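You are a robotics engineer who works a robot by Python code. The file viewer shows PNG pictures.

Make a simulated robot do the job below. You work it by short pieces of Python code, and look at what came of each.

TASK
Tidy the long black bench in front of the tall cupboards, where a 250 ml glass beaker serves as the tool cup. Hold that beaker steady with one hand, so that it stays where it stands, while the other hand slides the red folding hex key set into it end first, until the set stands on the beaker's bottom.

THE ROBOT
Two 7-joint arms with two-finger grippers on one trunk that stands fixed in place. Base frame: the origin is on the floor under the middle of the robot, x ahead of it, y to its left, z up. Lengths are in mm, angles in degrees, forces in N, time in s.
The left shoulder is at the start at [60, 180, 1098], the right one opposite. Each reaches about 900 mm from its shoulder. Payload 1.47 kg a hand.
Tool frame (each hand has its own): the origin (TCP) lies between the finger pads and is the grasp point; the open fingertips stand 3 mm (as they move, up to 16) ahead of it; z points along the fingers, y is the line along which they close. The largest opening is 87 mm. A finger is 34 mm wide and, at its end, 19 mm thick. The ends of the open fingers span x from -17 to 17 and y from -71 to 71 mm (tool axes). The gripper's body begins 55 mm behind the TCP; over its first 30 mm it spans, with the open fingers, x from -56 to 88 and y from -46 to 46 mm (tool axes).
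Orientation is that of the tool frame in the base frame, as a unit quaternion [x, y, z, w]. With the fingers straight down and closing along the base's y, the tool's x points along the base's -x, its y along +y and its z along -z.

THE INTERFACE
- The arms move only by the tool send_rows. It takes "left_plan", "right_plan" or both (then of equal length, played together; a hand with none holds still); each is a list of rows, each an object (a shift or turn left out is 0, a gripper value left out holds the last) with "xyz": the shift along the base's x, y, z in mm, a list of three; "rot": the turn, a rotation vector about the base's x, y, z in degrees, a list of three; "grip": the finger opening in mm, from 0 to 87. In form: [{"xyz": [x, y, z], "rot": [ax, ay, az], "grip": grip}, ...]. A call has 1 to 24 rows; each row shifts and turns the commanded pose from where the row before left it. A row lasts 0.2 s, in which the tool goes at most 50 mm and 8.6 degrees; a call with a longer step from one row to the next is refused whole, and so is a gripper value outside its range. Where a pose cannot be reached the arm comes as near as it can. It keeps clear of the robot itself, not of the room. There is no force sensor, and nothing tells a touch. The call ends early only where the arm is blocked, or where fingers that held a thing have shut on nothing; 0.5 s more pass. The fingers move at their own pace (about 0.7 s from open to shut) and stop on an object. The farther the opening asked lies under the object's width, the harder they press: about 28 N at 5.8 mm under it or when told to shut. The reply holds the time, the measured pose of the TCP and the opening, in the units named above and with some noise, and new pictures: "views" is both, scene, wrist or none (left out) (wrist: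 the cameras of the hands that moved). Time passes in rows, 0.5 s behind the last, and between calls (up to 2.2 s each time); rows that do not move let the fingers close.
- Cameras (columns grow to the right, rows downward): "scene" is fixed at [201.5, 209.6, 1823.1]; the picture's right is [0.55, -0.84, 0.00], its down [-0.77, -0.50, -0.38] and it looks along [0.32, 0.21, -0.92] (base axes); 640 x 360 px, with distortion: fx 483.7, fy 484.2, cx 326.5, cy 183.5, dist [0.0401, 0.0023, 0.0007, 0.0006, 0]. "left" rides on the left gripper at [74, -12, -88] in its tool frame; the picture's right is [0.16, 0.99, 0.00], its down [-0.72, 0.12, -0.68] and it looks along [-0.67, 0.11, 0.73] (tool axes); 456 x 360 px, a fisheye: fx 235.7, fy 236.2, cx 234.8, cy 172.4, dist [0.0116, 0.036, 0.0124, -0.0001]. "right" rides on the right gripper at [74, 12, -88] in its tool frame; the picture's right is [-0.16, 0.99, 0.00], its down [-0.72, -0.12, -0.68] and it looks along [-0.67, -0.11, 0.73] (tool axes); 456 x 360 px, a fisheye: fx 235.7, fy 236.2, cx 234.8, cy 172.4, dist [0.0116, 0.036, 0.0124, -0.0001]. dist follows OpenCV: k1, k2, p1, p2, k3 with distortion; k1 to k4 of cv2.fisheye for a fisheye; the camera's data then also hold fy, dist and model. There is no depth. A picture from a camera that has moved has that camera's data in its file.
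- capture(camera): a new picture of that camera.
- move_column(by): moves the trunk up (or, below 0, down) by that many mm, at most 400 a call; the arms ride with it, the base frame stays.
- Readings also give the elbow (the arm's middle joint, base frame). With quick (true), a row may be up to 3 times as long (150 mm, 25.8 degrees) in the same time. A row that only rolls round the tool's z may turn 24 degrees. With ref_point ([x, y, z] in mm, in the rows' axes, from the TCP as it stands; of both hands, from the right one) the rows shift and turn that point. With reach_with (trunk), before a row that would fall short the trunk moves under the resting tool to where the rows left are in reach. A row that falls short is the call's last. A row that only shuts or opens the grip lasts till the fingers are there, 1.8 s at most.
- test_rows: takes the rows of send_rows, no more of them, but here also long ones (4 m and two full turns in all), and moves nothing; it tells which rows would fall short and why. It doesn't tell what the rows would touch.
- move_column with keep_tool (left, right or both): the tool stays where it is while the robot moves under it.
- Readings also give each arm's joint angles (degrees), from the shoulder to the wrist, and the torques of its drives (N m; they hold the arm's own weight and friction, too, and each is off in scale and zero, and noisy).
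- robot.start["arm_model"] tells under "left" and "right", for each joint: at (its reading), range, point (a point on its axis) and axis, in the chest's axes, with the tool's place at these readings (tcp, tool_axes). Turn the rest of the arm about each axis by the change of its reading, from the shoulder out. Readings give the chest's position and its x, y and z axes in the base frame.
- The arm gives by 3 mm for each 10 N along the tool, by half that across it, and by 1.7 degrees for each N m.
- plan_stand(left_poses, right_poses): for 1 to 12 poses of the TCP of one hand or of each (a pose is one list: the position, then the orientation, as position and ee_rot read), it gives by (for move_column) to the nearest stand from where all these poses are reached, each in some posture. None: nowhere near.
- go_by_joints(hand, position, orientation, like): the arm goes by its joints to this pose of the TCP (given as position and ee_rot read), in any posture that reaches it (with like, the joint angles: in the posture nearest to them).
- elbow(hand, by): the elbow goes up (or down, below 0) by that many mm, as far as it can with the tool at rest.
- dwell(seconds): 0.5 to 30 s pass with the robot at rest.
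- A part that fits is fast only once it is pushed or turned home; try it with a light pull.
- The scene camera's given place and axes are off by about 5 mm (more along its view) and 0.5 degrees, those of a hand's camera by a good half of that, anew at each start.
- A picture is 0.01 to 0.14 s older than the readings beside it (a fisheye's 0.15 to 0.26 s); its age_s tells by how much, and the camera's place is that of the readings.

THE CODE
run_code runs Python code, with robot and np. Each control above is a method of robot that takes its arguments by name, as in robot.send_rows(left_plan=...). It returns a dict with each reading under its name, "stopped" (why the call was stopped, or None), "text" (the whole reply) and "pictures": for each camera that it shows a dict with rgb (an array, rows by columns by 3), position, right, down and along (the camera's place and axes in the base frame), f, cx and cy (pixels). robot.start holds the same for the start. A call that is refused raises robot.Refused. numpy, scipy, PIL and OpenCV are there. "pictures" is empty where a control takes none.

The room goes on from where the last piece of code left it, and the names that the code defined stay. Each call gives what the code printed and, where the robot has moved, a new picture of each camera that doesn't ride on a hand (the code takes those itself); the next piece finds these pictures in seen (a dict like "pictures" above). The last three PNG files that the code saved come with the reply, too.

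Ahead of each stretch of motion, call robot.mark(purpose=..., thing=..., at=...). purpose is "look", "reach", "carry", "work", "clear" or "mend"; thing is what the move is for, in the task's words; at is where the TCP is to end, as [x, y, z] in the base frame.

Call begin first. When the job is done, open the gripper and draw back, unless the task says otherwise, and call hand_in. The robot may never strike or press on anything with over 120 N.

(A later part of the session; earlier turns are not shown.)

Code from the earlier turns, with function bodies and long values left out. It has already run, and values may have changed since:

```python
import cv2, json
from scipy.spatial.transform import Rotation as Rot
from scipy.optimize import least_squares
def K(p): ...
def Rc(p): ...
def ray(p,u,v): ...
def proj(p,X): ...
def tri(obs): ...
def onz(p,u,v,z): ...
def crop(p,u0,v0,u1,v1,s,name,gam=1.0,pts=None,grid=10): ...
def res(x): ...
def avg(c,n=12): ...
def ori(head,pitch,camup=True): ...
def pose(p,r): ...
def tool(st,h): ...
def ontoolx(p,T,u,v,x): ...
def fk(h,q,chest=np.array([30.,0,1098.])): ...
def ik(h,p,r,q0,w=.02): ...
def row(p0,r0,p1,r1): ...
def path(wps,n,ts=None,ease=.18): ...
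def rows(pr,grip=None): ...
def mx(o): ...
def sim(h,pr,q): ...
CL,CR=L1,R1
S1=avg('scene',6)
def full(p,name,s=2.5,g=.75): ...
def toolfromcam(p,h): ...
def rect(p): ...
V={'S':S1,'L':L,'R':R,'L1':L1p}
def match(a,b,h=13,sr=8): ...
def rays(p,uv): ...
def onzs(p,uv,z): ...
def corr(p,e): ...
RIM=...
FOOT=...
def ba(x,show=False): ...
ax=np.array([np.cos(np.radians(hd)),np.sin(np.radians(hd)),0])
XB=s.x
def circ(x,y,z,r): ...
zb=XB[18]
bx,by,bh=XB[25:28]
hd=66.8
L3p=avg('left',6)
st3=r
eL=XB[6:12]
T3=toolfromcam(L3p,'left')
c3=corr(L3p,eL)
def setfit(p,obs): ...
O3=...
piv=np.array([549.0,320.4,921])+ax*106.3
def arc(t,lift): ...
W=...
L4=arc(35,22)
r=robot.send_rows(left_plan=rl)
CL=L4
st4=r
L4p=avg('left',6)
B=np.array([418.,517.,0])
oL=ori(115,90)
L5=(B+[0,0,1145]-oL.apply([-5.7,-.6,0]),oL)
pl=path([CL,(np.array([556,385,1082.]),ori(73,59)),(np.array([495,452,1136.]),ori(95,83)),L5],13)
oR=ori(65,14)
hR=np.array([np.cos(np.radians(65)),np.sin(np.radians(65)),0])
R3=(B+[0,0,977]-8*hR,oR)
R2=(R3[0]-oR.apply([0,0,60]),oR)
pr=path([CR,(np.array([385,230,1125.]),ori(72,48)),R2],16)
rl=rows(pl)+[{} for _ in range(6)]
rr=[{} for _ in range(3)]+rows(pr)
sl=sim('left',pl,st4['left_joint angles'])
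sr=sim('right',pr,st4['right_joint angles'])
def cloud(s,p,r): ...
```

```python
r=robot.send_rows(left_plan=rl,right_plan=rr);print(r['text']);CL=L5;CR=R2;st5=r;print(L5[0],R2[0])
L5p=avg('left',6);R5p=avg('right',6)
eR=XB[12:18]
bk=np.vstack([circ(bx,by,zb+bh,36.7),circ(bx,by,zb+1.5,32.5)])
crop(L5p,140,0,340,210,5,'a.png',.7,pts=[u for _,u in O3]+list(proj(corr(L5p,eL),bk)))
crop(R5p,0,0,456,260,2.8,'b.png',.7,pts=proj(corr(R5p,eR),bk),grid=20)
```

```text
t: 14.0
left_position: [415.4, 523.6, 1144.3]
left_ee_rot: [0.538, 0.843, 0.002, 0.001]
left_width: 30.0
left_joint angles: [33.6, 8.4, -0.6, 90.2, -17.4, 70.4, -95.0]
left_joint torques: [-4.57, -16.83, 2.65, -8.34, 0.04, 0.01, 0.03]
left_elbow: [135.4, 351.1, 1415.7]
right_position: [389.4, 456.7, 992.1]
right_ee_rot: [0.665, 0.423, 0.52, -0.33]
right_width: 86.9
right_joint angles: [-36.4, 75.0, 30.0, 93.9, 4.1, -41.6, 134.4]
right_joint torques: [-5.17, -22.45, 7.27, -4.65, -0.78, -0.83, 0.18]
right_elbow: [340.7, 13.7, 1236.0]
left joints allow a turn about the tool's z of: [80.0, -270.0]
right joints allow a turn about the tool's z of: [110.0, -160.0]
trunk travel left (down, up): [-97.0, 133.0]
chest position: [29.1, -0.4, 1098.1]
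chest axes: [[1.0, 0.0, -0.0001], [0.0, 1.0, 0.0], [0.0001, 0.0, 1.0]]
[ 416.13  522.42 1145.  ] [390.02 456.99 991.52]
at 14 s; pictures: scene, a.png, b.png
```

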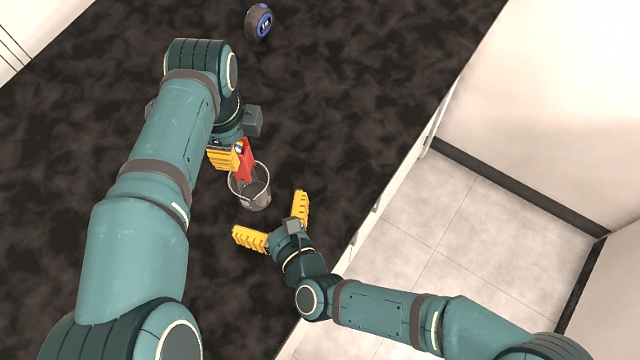

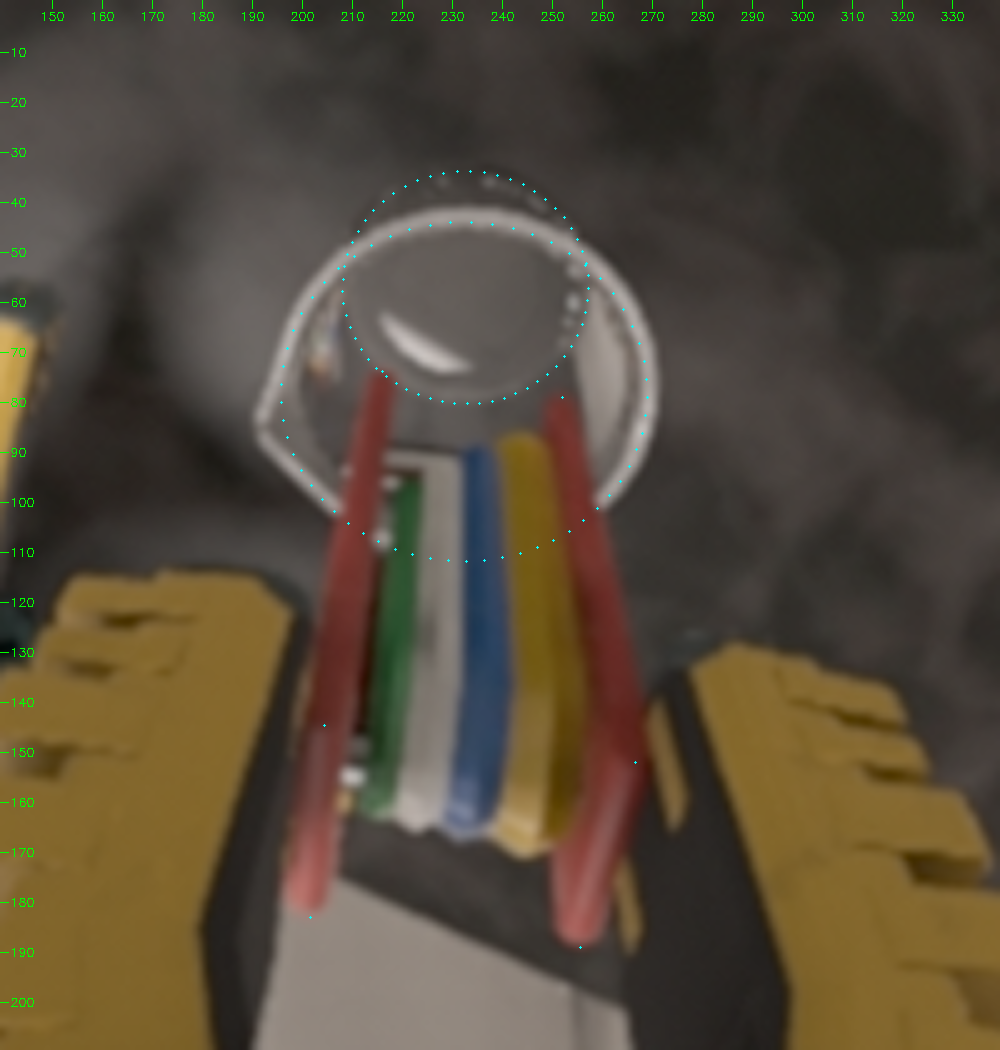

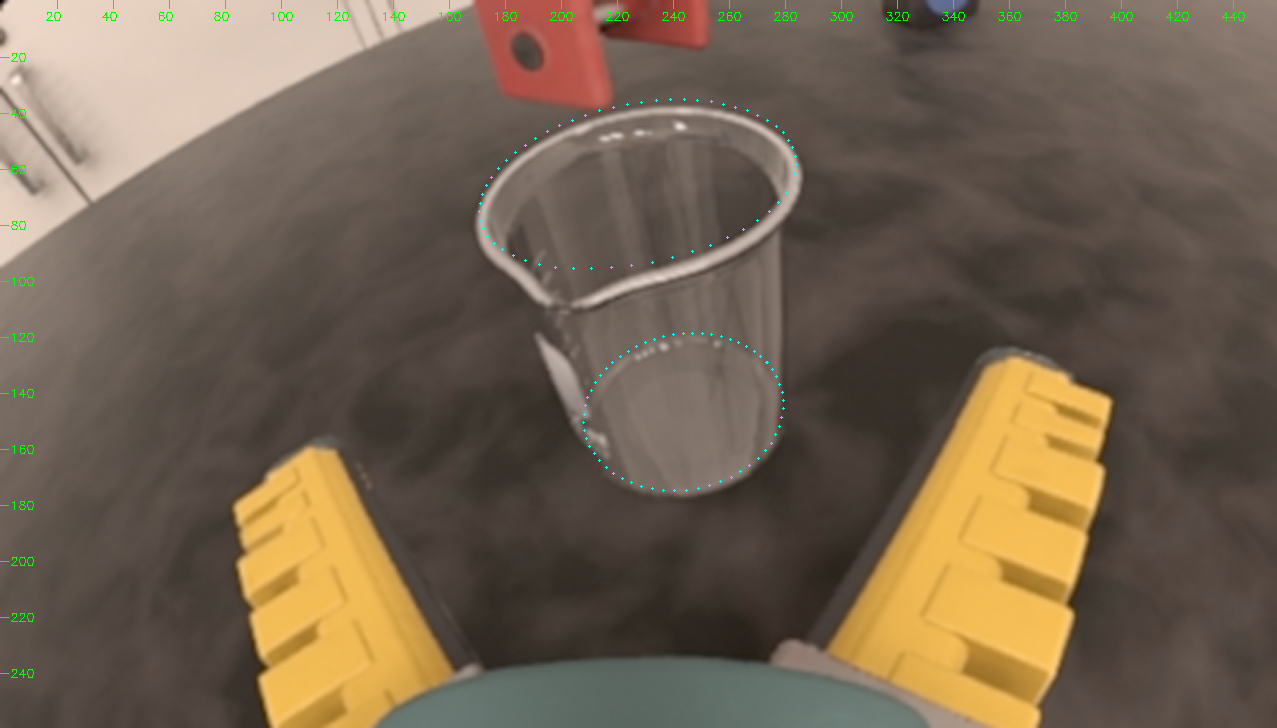

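```python
V['L5']=L5p;V['R5']=R5p
RIM['L5']=[(233,42.5),(269.3,77),(261.5,98.5),(257.5,51),(210,50),(199,63.5),(266.5,63)]
RIM['R5']=[(171.3,78),(181,59),(210,42.8),(243,37.8),(270,43.5),(284.3,62),(275,80.5),(255,92.5),(177,90.5)]
FOOT['R5']=[(241,176.3),(260,173),(222,172.5),(273,163)]
s=least_squares(ba,np.r_[XB,np.zeros(12)],loss='soft_l1');C=ba(s.x,True);sd=np.sqrt(np.diag(np.linalg.inv(s.jac.T@s.jac)))
print(s.x[:18].reshape(3,6));print(s.x[18:30]);print(sd[18:30]);print(s.x[30:].reshape(-1,6));XB=s.x
zb=XB[18];bx,by,bh,br,fr=XB[25:30];eL=XB[6:12];eR=XB[12:18]
bk=np.vstack([circ(bx,by,zb+bh,br),circ(bx,by,zb+1.5,fr),circ(bx,by,zb+50,35)])
O5=[((1,1,1),(216,74.5)),((1,-1,1),(252,79.8)),((-1,1,1),(204.3,144)),((-1,-1,1),(266.5,151.5)),((-1,1,0),(201.5,181)),((-1,-1,0),(255.3,188))]
xs,e=setfit(L5p,O5);print(xs,e)
def setpts(T,xs):
    X=np.array([[t*14,j*18.3,i*53.15] for t in(-1,1) for j in(-1,1) for i in np.linspace(-1,1,15)])
    return T[0]+T[1].apply(Rot.from_rotvec(xs[3:],degrees=True).apply(X)+xs[:3])
T5=toolfromcam(L5p,'left');print(T5[0],toolfromcam(R5p,'right')[0])
sp=setpts(T5,xs);print(sp[14::15])
crop(R5p,150,0,310,190,6,'a.png',.7,pts=proj(C['R5'],np.vstack([bk,sp])))
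S5=avg('scene',6);crop(S5,195,95,325,275,6,'b.png',.8,pts=proj(C['S'],sp))
```

```text
[0.74, 0.92, 0.7, 1.01, 0.16, 0.2, 0.23, 0.3, 0.2, 0.24, 0.33, 0.44, 0.39, 0.42, 0.5, 0.57, 0.31, 0.32, 0.67, 0.47, 0.24, 0.4, 0.62, 0.35]
[[ 3.67 -3.08  9.38  0.02 -0.05 -0.1 ]
 [ 0.25  1.43 -2.93  0.15  0.31 -0.33]
 [ 0.66 -1.5  -0.49 -0.37  0.08 -0.01]]
[920.24 569.97 369.23  66.82 106.18  31.    27.93 418.32 517.02  86.86  36.9   32.73]
[1.08 1.02 0.77 0.23 0.71 0.37 0.47 0.85 0.71 1.26 0.21 0.55]
[[ 0.01 -0.26 -0.11  0.18 -0.03  0.22]
 [ 0.13  0.1  -0.07 -0.03 -0.    0.01]
 [-0.31 -0.09 -0.34  0.01  0.02 -0.5 ]
 [ 0.41  0.44  0.22 -0.08  0.05 -0.02]
 [-0.05  0.08  0.11 -0.01 -0.01 -0.  ]
 [-0.07 -0.22  0.05 -0.01  0.01 -0.01]]
[-6.98 -0.21 53.83  0.5  -0.7  -0.35] 0.6065100977391182
[ 414.84  523.23 1144.34] [388.93 455.32 991.55]
[[ 407.09  496.14 1037.54]
 [ 440.18  511.77 1037.37]
 [ 395.14  521.47 1037.31]
 [ 428.23  537.09 1037.14]]
at 14 s; pictures: a.png, b.png
```

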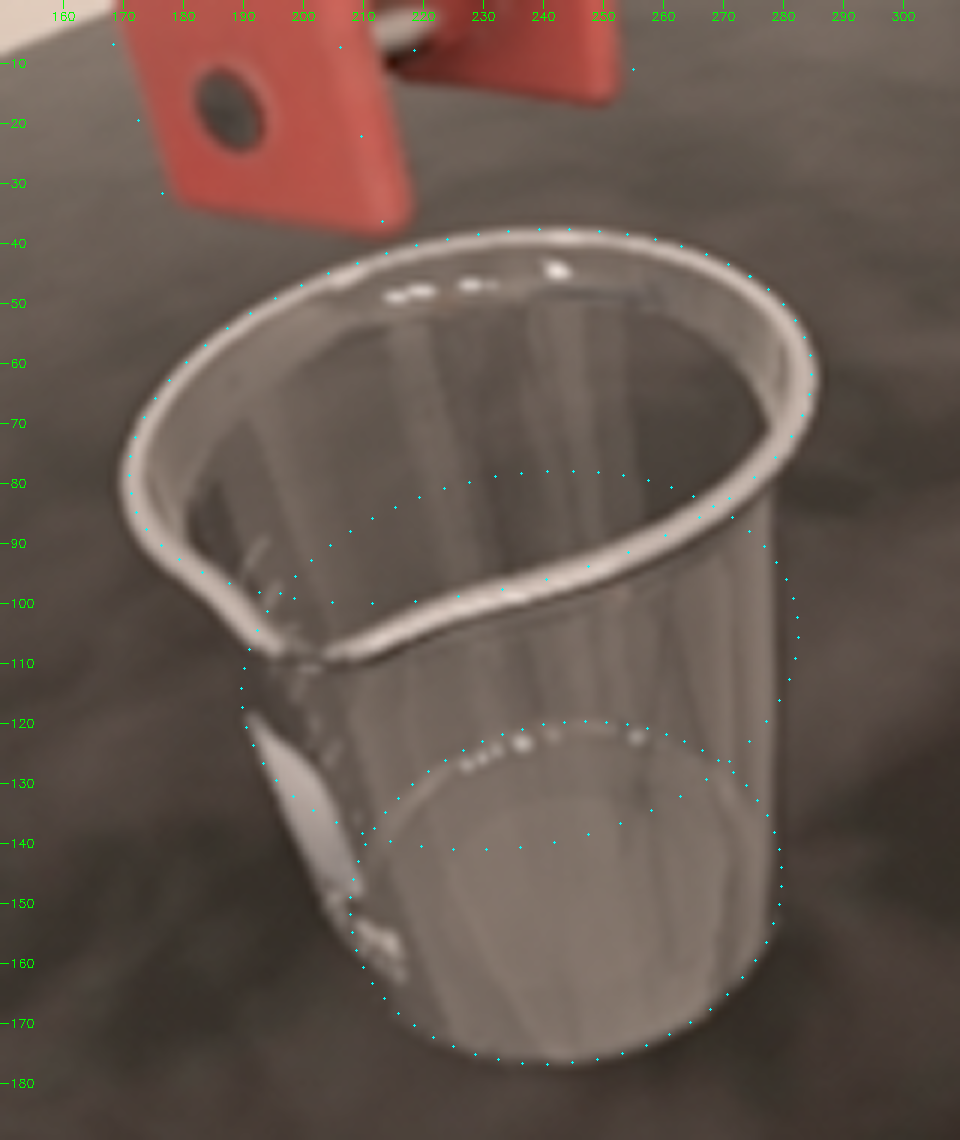

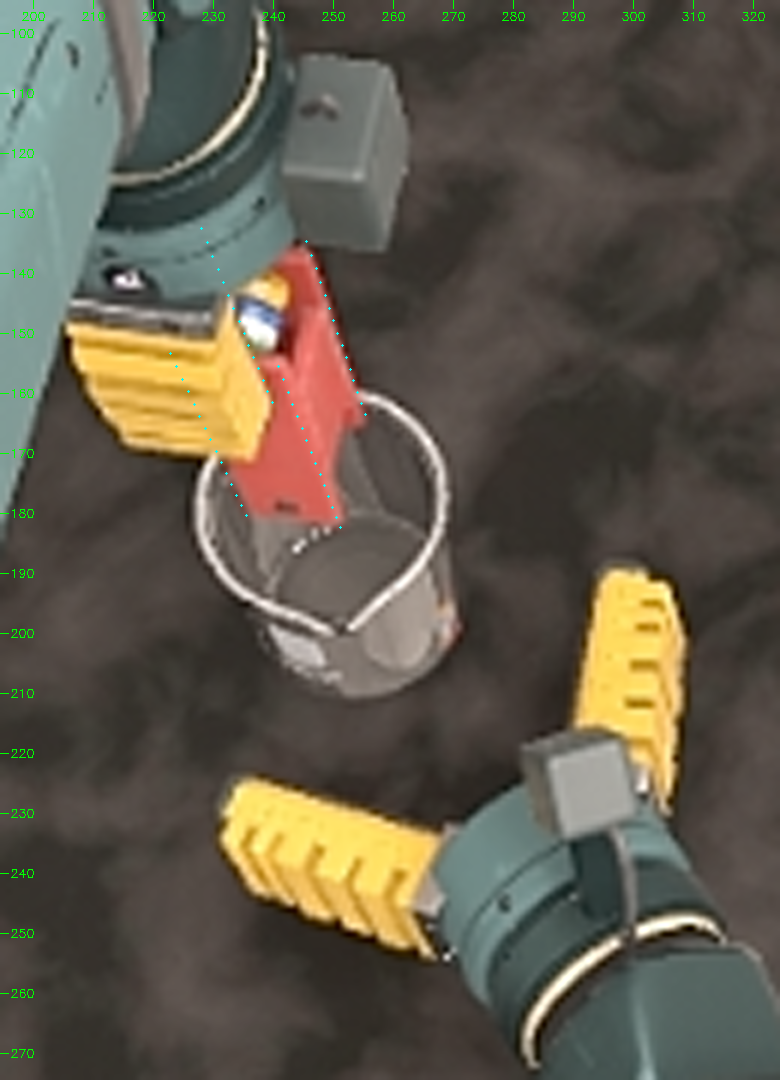

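```python
B=np.array([418.4,517.1,0])
R3=(B+[0,0,973]-5*hR,oR)
robot.mark(purpose='reach',thing='250 ml glass beaker',at=[float(v) for v in R3[0]])
rr=rows(path([CR,R3],5),{3:78})+[{'grip':60}]
r=robot.send_rows(right_plan=rr);print(r['text']);CR=R3;st6=r;print(R3[0])
L6p=avg('left',6);R6p=avg('right',6)
bk=np.vstack([circ(bx,by,zb+bh,br),circ(bx,by,zb+1.5,fr)])
crop(L6p,120,0,340,210,5,'a.png',.7,pts=[u for _,u in O5]+list(proj(corr(L6p,eL),bk)))
crop(R6p,0,0,456,280,2.8,'b.png',.7,pts=proj(corr(R6p,eR),bk),grid=20)
S6=avg('scene',6);crop(S6,195,115,315,255,7,'c.png',.8,pts=proj(C['S'],bk))
```

```text
t: 16.2
left_position: [415.4, 523.6, 1144.1]
left_ee_rot: [0.538, 0.843, 0.002, 0.001]
left_width: 29.6
left_joint angles: [33.6, 8.4, -0.6, 90.2, -17.5, 70.4, -95.0]
left_joint torques: [-4.62, -17.76, 2.58, -8.07, 0.08, 0.08, 0.04]
left_elbow: [136.0, 347.8, 1413.3]
right_position: [415.3, 512.6, 973.1]
right_ee_rot: [0.664, 0.425, 0.519, -0.33]
right_width: 64.6
right_joint angles: [-40.1, 83.6, 29.8, 76.3, 4.3, -33.2, 132.6]
right_joint torques: [-5.89, -23.77, 7.51, -5.21, -0.63, -0.8, 0.13]
right_elbow: [326.8, 52.1, 1191.9]
right joints allow a turn about the tool's z of: [110.0, -140.0]
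trunk travel left (down, up): [-97.0, 133.0]
chest position: [29.1, -0.3, 1098.1]
chest axes: [[1.0, 0.0, -0.0001], [0.0, 1.0, -0.0001], [0.0001, 0.0001, 1.0]]
[416.29 512.57 973.  ]
at 16 s; pictures: scene, a.png, b.png, c.png
```

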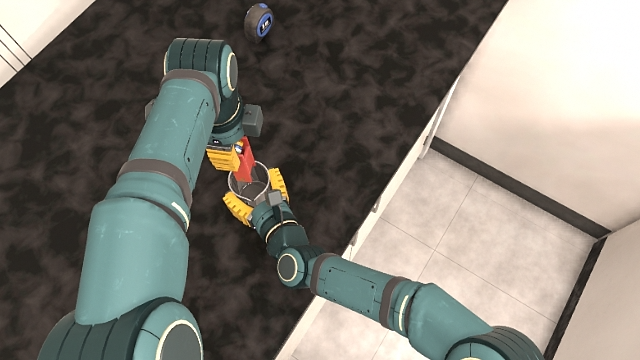

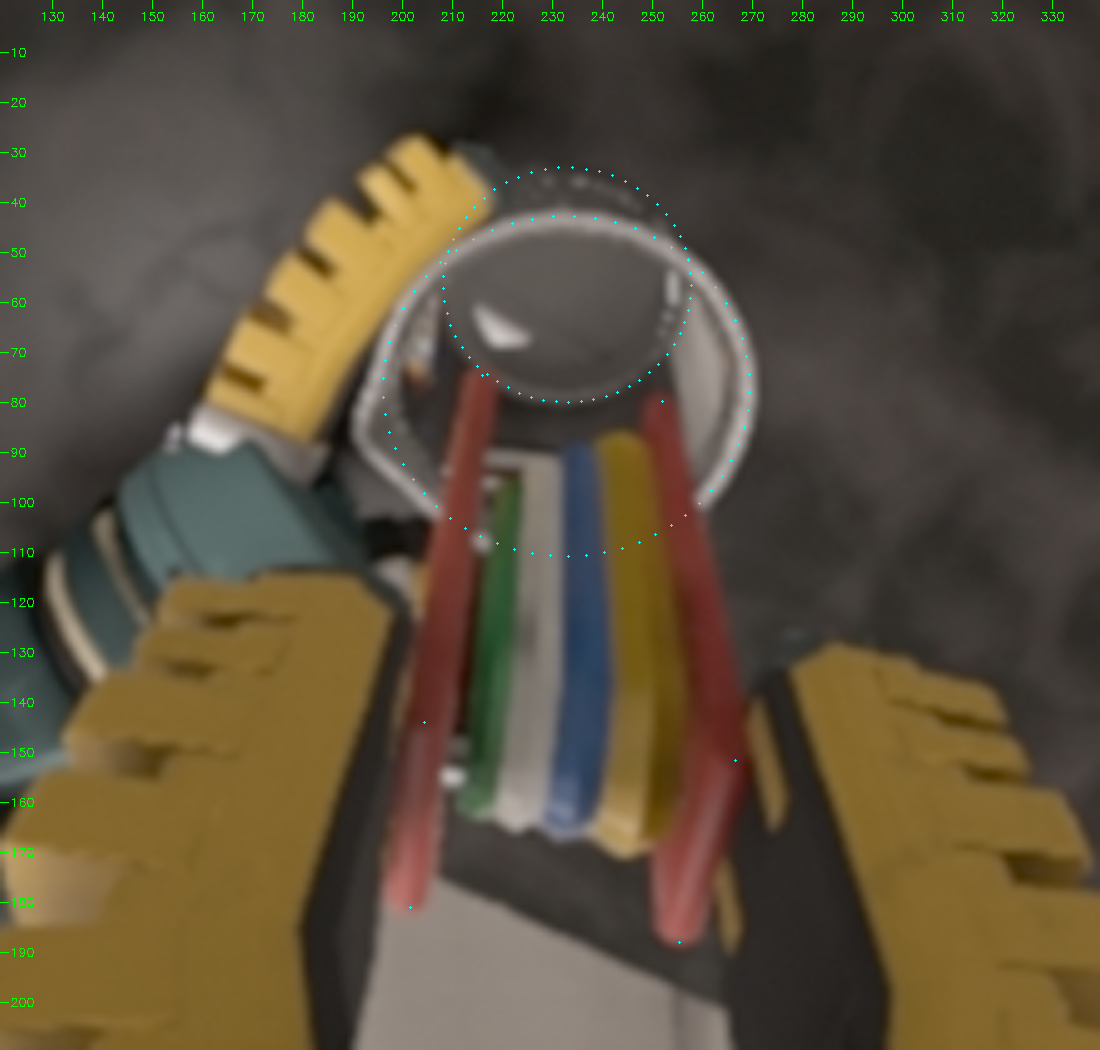

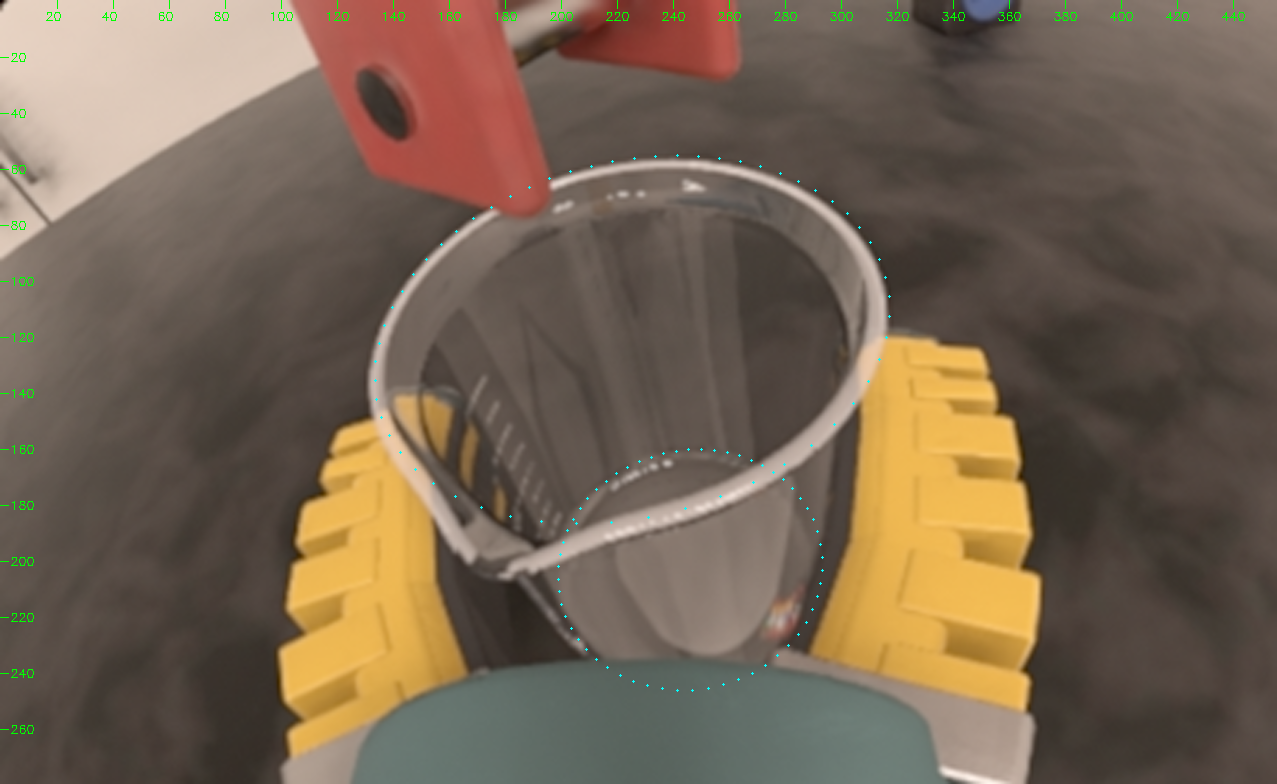

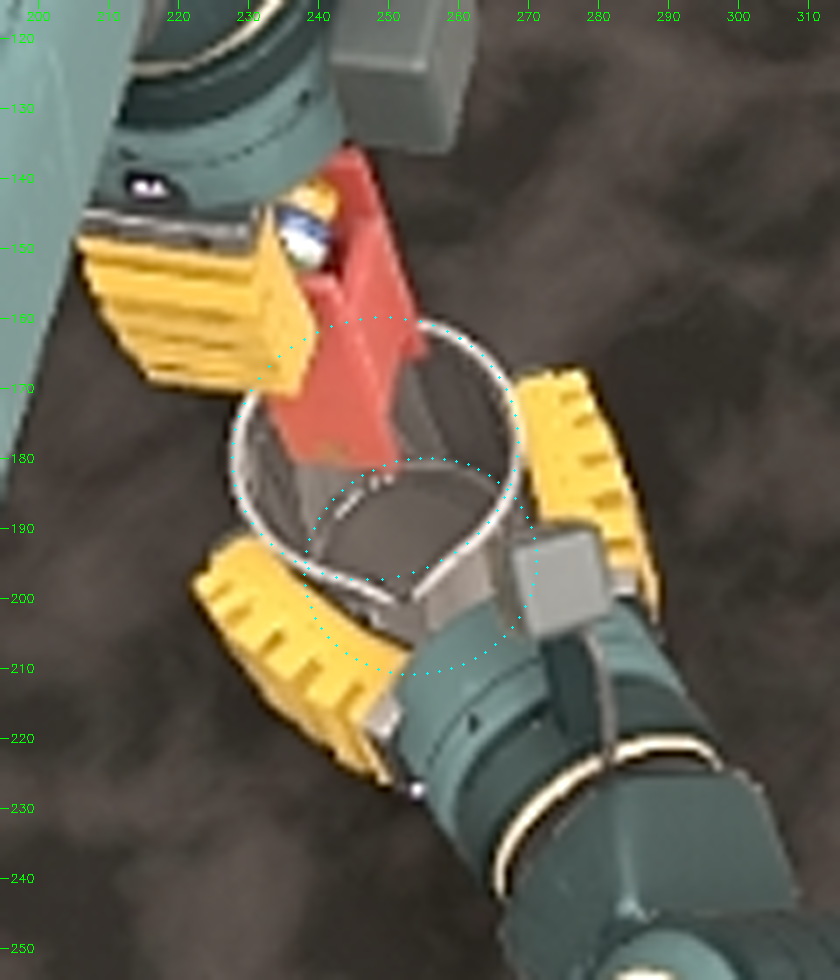

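```python
L7=(np.array([416.2,522.6,1031.]),oL)
robot.mark(purpose='carry',thing='red folding hex key set',at=[float(v) for v in L7[0]])
dz=[8,16,20,20,18,13,8,5,3,2,1];print(sum(dz))
rl=[{'xyz':[float(v) for v in (L7[0]-CL[0])*d/sum(dz)]} for d in dz]
t=robot.test_rows(left_plan=rl)['text'];print(t)
assert 'every row' in t
r=robot.send_rows(left_plan=rl);print(r['text']);CL=L7;st7=r
L7p=avg('left',6);R7p=avg('right',6)
sp=setpts(toolfromcam(L7p,'left'),xs)
crop(L7p,110,40,360,240,4.5,'a.png',.7,pts=[u for _,u in O5]+list(proj(corr(L7p,eL),bk)))
crop(R7p,0,0,456,280,2.8,'b.png',.7,pts=proj(corr(R7p,eR),np.vstack([bk,sp])),grid=20)
```

```text
114
every row is in reach
t: 18.8
left_position: [415.3, 523.5, 1030.5]
left_ee_rot: [0.538, 0.843, 0.002, 0.001]
left_width: 29.9
left_joint angles: [36.0, 15.1, -2.7, 99.6, -18.5, 53.7, -94.1]
left_joint torques: [-4.67, -17.87, 2.4, -7.49, 0.08, -0.02, -0.1]
left_elbow: [165.8, 373.2, 1388.7]
right_position: [415.3, 512.6, 973.1]
right_ee_rot: [0.664, 0.425, 0.518, -0.331]
right_width: 64.6
right_joint angles: [-40.1, 83.6, 29.8, 76.3, 4.3, -33.2, 132.6]
right_joint torques: [-5.49, -24.57, 7.0, -4.93, -0.47, -0.73, 0.09]
right_elbow: [326.8, 52.1, 1191.9]
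left joints allow a turn about the tool's z of: [80.0, -320.0]
trunk travel left (down, up): [-97.0, 133.0]
chest position: [29.1, -0.3, 1098.1]
chest axes: [[1.0, 0.0, -0.0001], [0.0, 1.0, -0.0001], [0.0001, 0.0001, 1.0]]
at 19 s; pictures: scene, a.png, b.png
```

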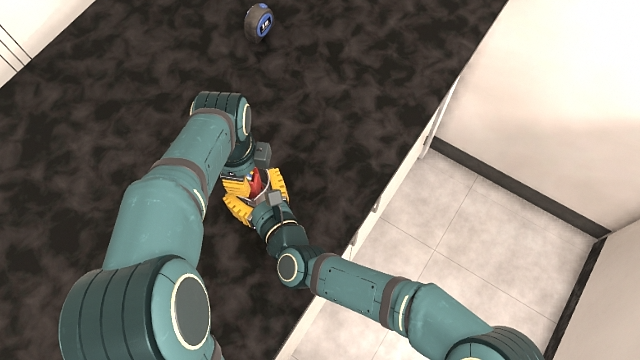

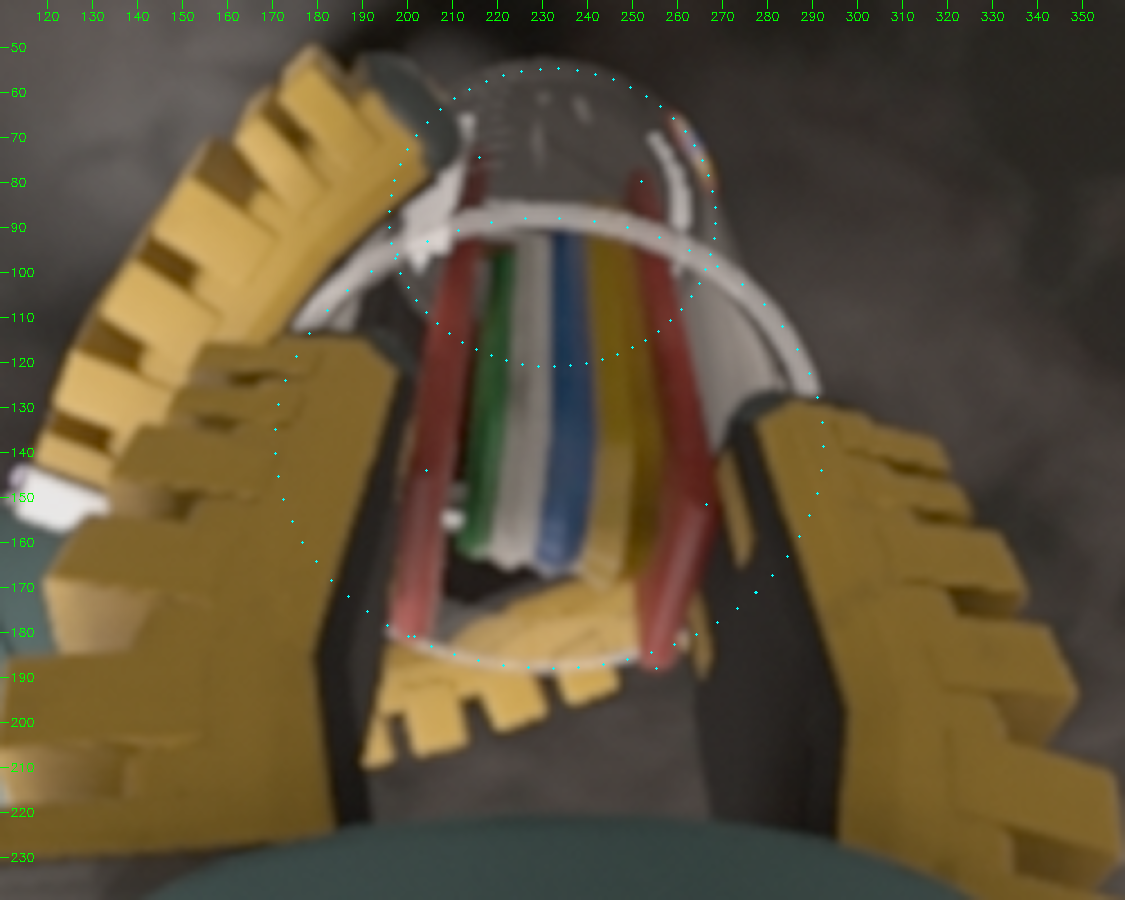

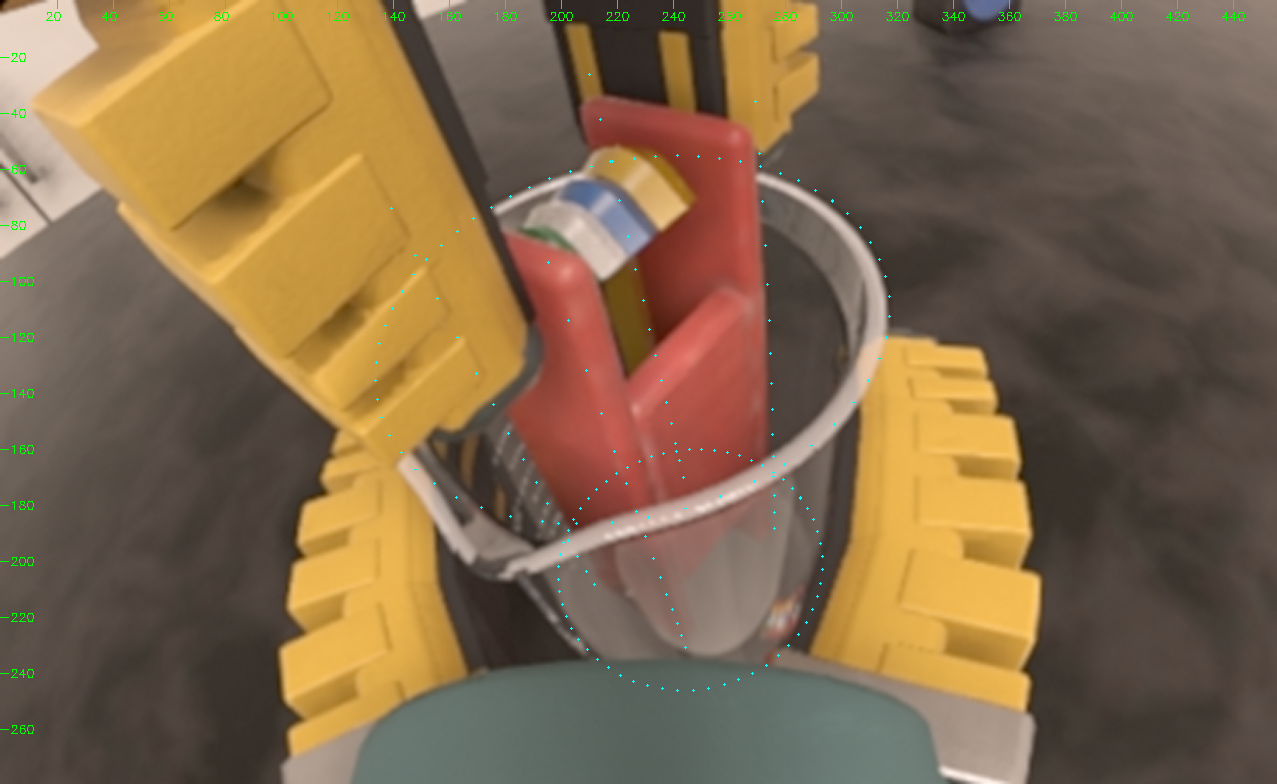

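```python
r=robot.send_rows(left_plan=[{'xyz':[0,0,-1.5]},{'xyz':[0,0,-1.0]}]);print(r['text']);CL=(CL[0]-[0,0,2.5],oL);st8=r
L8p=avg('left',6);R8p=avg('right',6)
def shift(p,q,u0,v0,u1,v1):
    A=p['rgb'].astype(np.float32).mean(2)[v0:v1,u0:u1];B_=q['rgb'].astype(np.float32).mean(2)[v0:v1,u0:u1]
    return cv2.findTransformECC(A,B_,np.eye(2,3,dtype=np.float32),cv2.MOTION_TRANSLATION)[1][:,2]
print('set in R',shift(R7p,R8p,205,60,260,125),'finger in R',shift(R7p,R8p,195,2,295,30),'rim',shift(R7p,R8p,280,60,320,110),'set in L',shift(L7p,L8p,205,130,255,168))
crop(R8p,0,0,456,280,2.8,'b.png',.7,grid=20)
```

```text
t: 19.4
left_position: [415.7, 523.0, 1030.1]
left_ee_rot: [0.538, 0.843, 0.002, 0.001]
left_width: 30.3
left_joint angles: [35.9, 15.2, -2.7, 99.6, -18.6, 53.6, -94.0]
left_joint torques: [-4.3, -15.32, 2.22, -6.14, 0.19, -0.11, -0.11]
left_elbow: [165.8, 373.2, 1388.7]
right_position: [415.2, 512.6, 973.1]
right_ee_rot: [0.664, 0.425, 0.519, -0.33]
right_width: 64.6
right_joint angles: [-40.2, 83.6, 29.8, 76.3, 4.3, -33.2, 132.6]
right_joint torques: [-5.99, -24.28, 6.95, -5.77, -0.49, -0.95, 0.13]
right_elbow: [326.8, 52.1, 1191.9]
left joints allow a turn about the tool's z of: [80.0, -320.0]
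trunk travel left (down, up): [-97.0, 133.0]
chest position: [28.8, -0.4, 1098.1]
chest axes: [[1.0, 0.0, 0.0002], [0.0, 1.0, 0.0], [-0.0002, 0.0, 1.0]]
set in R [2.26 1.53] finger in R [2.21 1.89] rim [-0.01 -0.01] set in L [0.04 0.1 ]
at 19 s; pictures: scene, b.png
```

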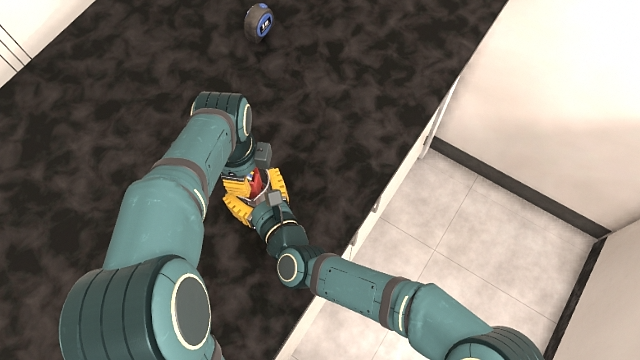

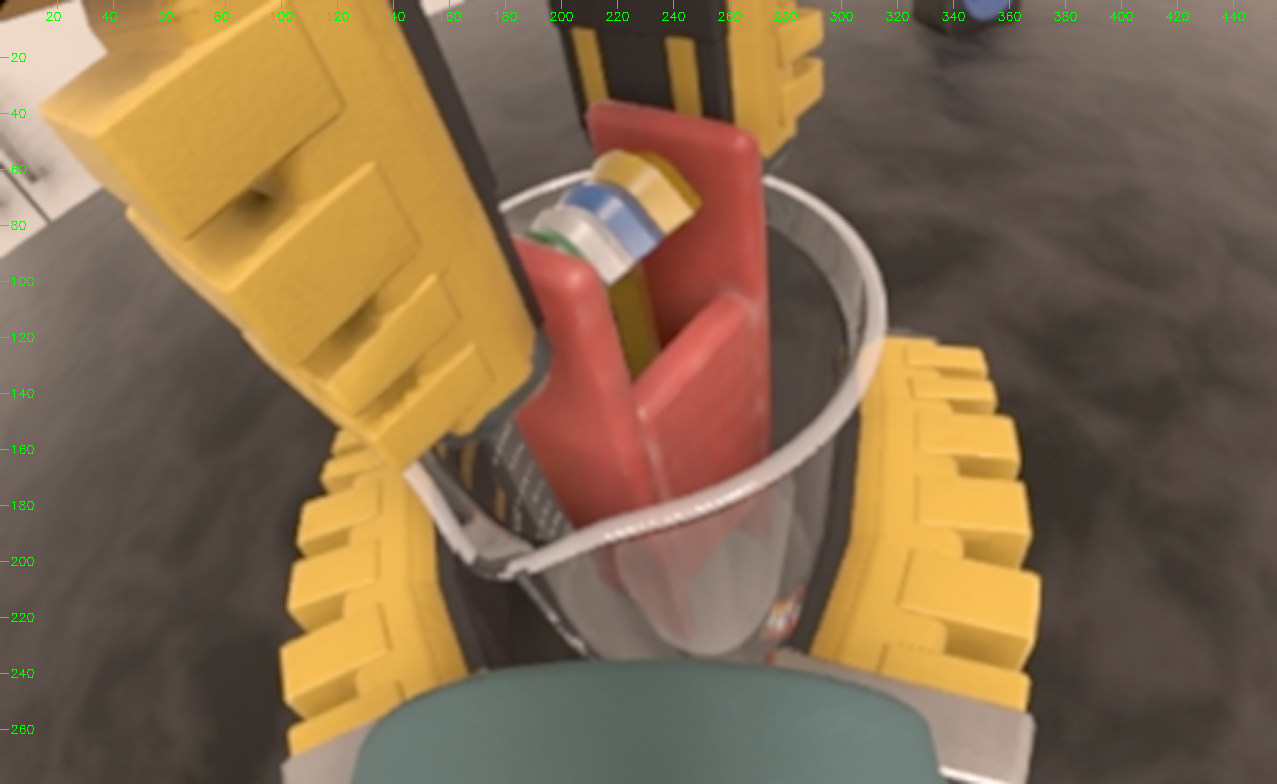

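```python
L9=(CL[0]+[0,10,140],oL)
robot.mark(purpose='clear',thing='red folding hex key set',at=[float(v) for v in L9[0]])
rl=[{'grip':52}]+rows(path([CL,L9],6,ease=.3))
r=robot.send_rows(left_plan=rl);print(r['text']);CL=L9
L9p=avg('left',6);R9p=avg('right',6)
crop(L9p,110,0,360,220,4.5,'a.png',.7)
crop(R9p,0,0,456,280,2.8,'b.png',.7,grid=20)
```

```text
t: 21.7
left_position: [415.8, 532.9, 1168.8]
left_ee_rot: [0.538, 0.843, 0.0, 0.0]
left_width: 53.6
left_joint angles: [33.1, 8.7, -1.2, 85.1, -16.9, 75.2, -96.6]
left_joint torques: [-4.48, -16.88, 3.26, -7.83, -0.09, 0.02, 0.01]
left_elbow: [136.0, 350.0, 1412.4]
right_position: [415.2, 512.6, 973.1]
right_ee_rot: [0.664, 0.424, 0.52, -0.329]
right_width: 64.6
right_joint angles: [-40.1, 83.6, 29.8, 76.3, 4.3, -33.2, 132.6]
right_joint torques: [-5.7, -24.55, 7.16, -5.26, -0.65, -0.84, 0.23]
right_elbow: [326.8, 52.1, 1191.9]
left joints allow a turn about the tool's z of: [80.0, -270.0]
trunk travel left (down, up): [-97.0, 133.0]
chest position: [29.0, -0.4, 1098.1]
chest axes: [[1.0, 0.0, 0.0], [0.0, 1.0, 0.0], [0.0, 0.0, 1.0]]
at 22 s; pictures: scene, a.png, b.png
```

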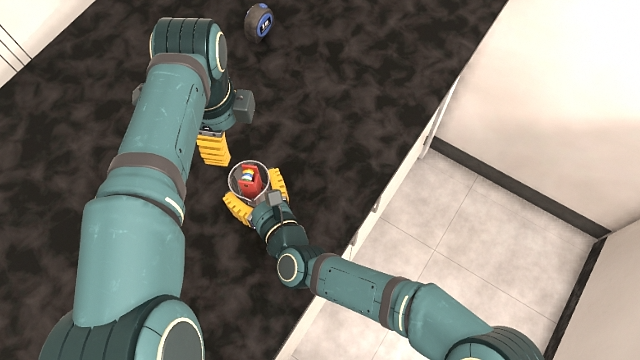

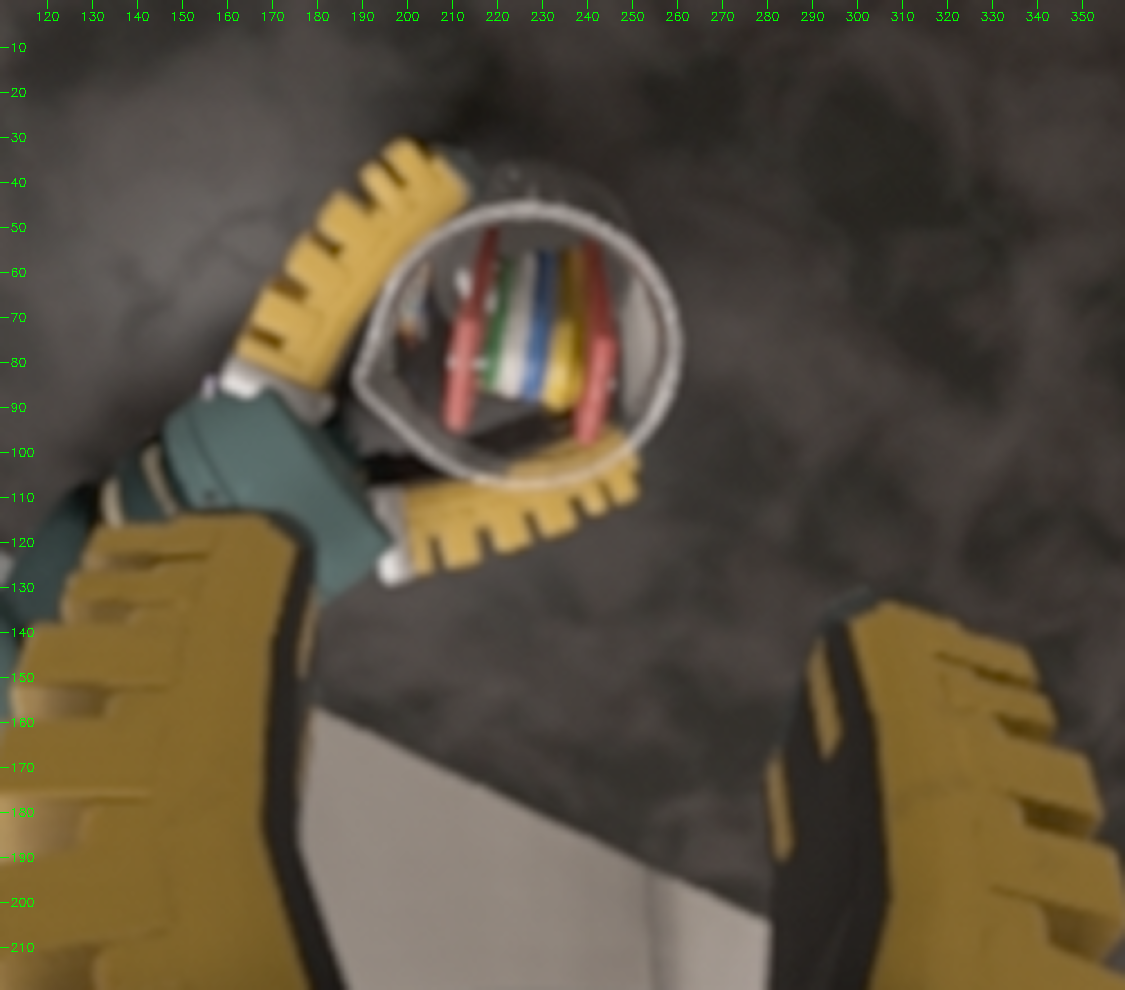

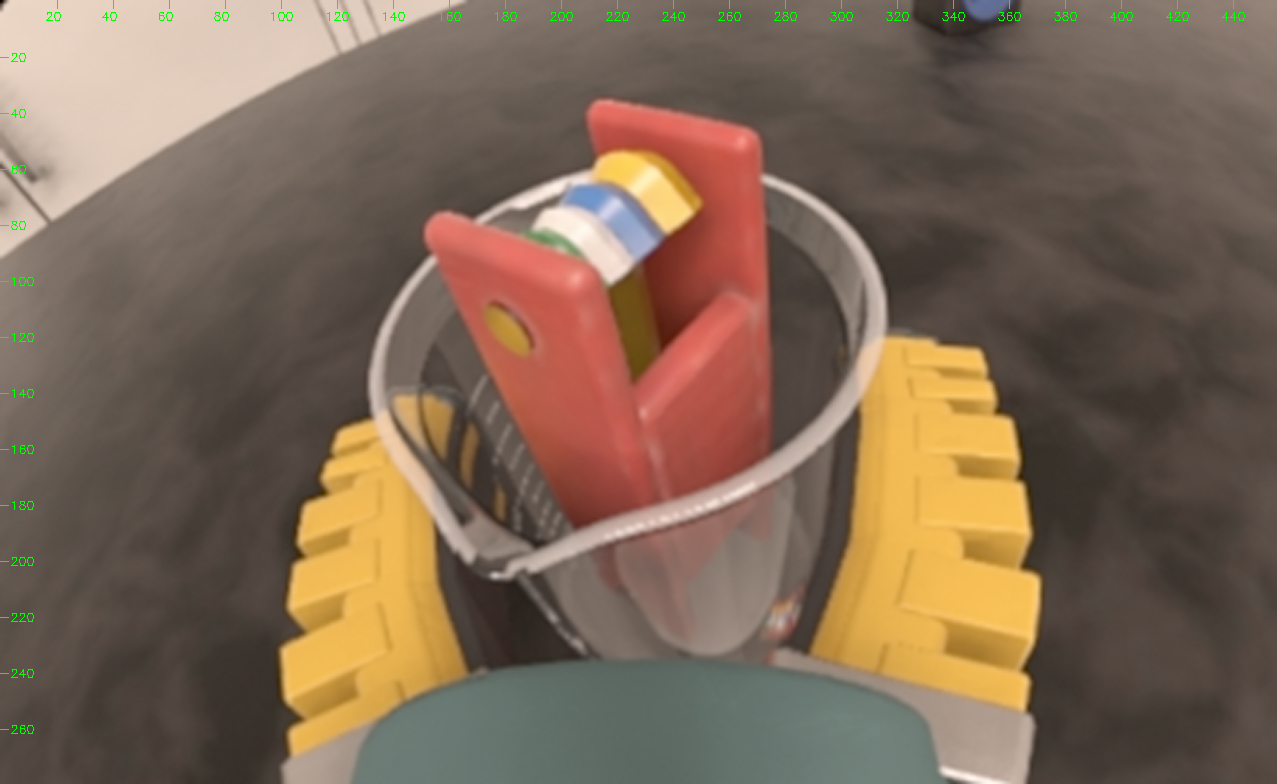

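```python
R10=(CR[0]-oR.apply([0,0,150])+[0,0,15],oR)
robot.mark(purpose='clear',thing='250 ml glass beaker',at=[float(v) for v in R10[0]])
r=robot.send_rows(right_plan=[{'grip':87}]+rows(path([CR,R10],6,ease=.3)));print(r['text']);CR=R10
Rf=avg('right',4);Sf=avg('scene',4)
crop(Rf,120,0,360,170,5,'a.png',.7,grid=20)
crop(Sf,210,140,295,225,10,'b.png',.8,pts=proj(C['S'],bk))
print('beaker rim shift px',shift(S1,Sf,240,196,262,206),'tape shift px',shift(S1,Sf,246,2,278,42))
```

```text
t: 24.0
left_position: [416.1, 532.7, 1168.3]
left_ee_rot: [0.538, 0.843, 0.0, 0.0]
left_width: 53.6
left_joint angles: [33.1, 8.7, -1.2, 85.1, -16.9, 75.2, -96.6]
left_joint torques: [-4.48, -17.28, 2.35, -7.57, -0.06, -0.07, 0.02]
left_elbow: [137.2, 349.9, 1411.7]
right_position: [355.2, 380.8, 1022.1]
right_ee_rot: [0.664, 0.424, 0.52, -0.33]
right_width: 87.1
right_joint angles: [-31.5, 64.5, 32.3, 113.2, 5.2, -49.4, 134.9]
right_joint torques: [-5.68, -18.8, 7.26, -4.42, -0.68, -0.72, 0.04]
right_elbow: [342.6, -40.5, 1285.1]
right joints allow a turn about the tool's z of: [120.0, -170.0]
trunk travel left (down, up): [-97.0, 133.0]
chest position: [29.1, -0.4, 1097.8]
chest axes: [[1.0, 0.0, -0.0001], [0.0, 1.0, 0.0], [0.0001, 0.0, 1.0]]
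beaker rim shift px [0.71 0.7 ] tape shift px [0.02 0.01]
at 24 s; pictures: scene, a.png, b.png
```

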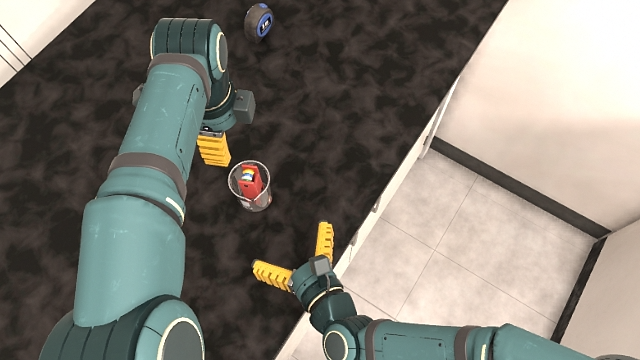

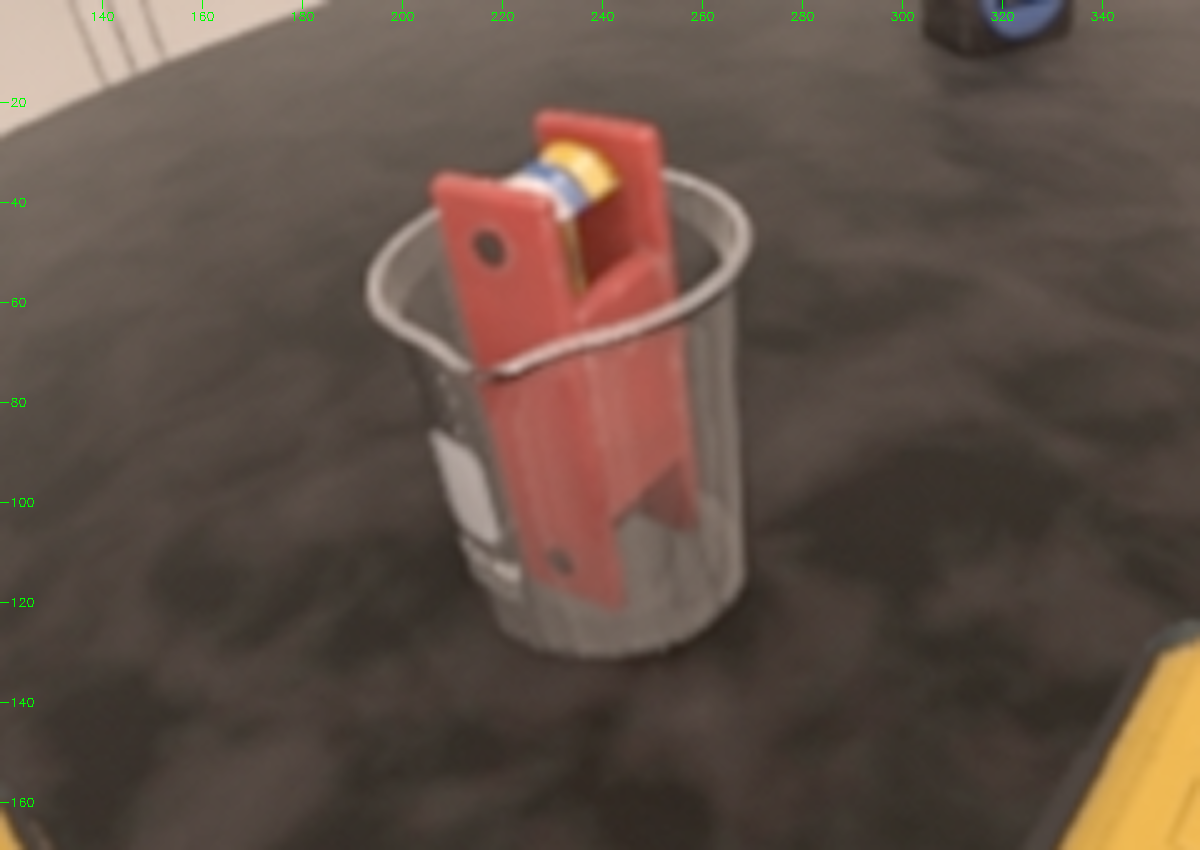

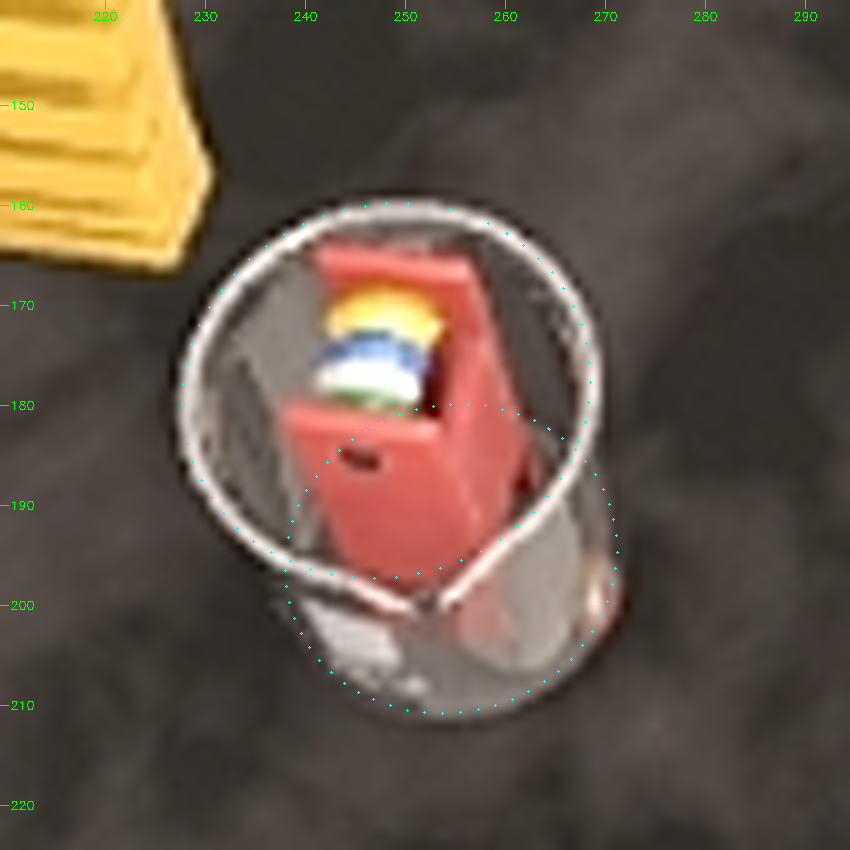

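Request:
hand_in()

```text
Handed in.
```

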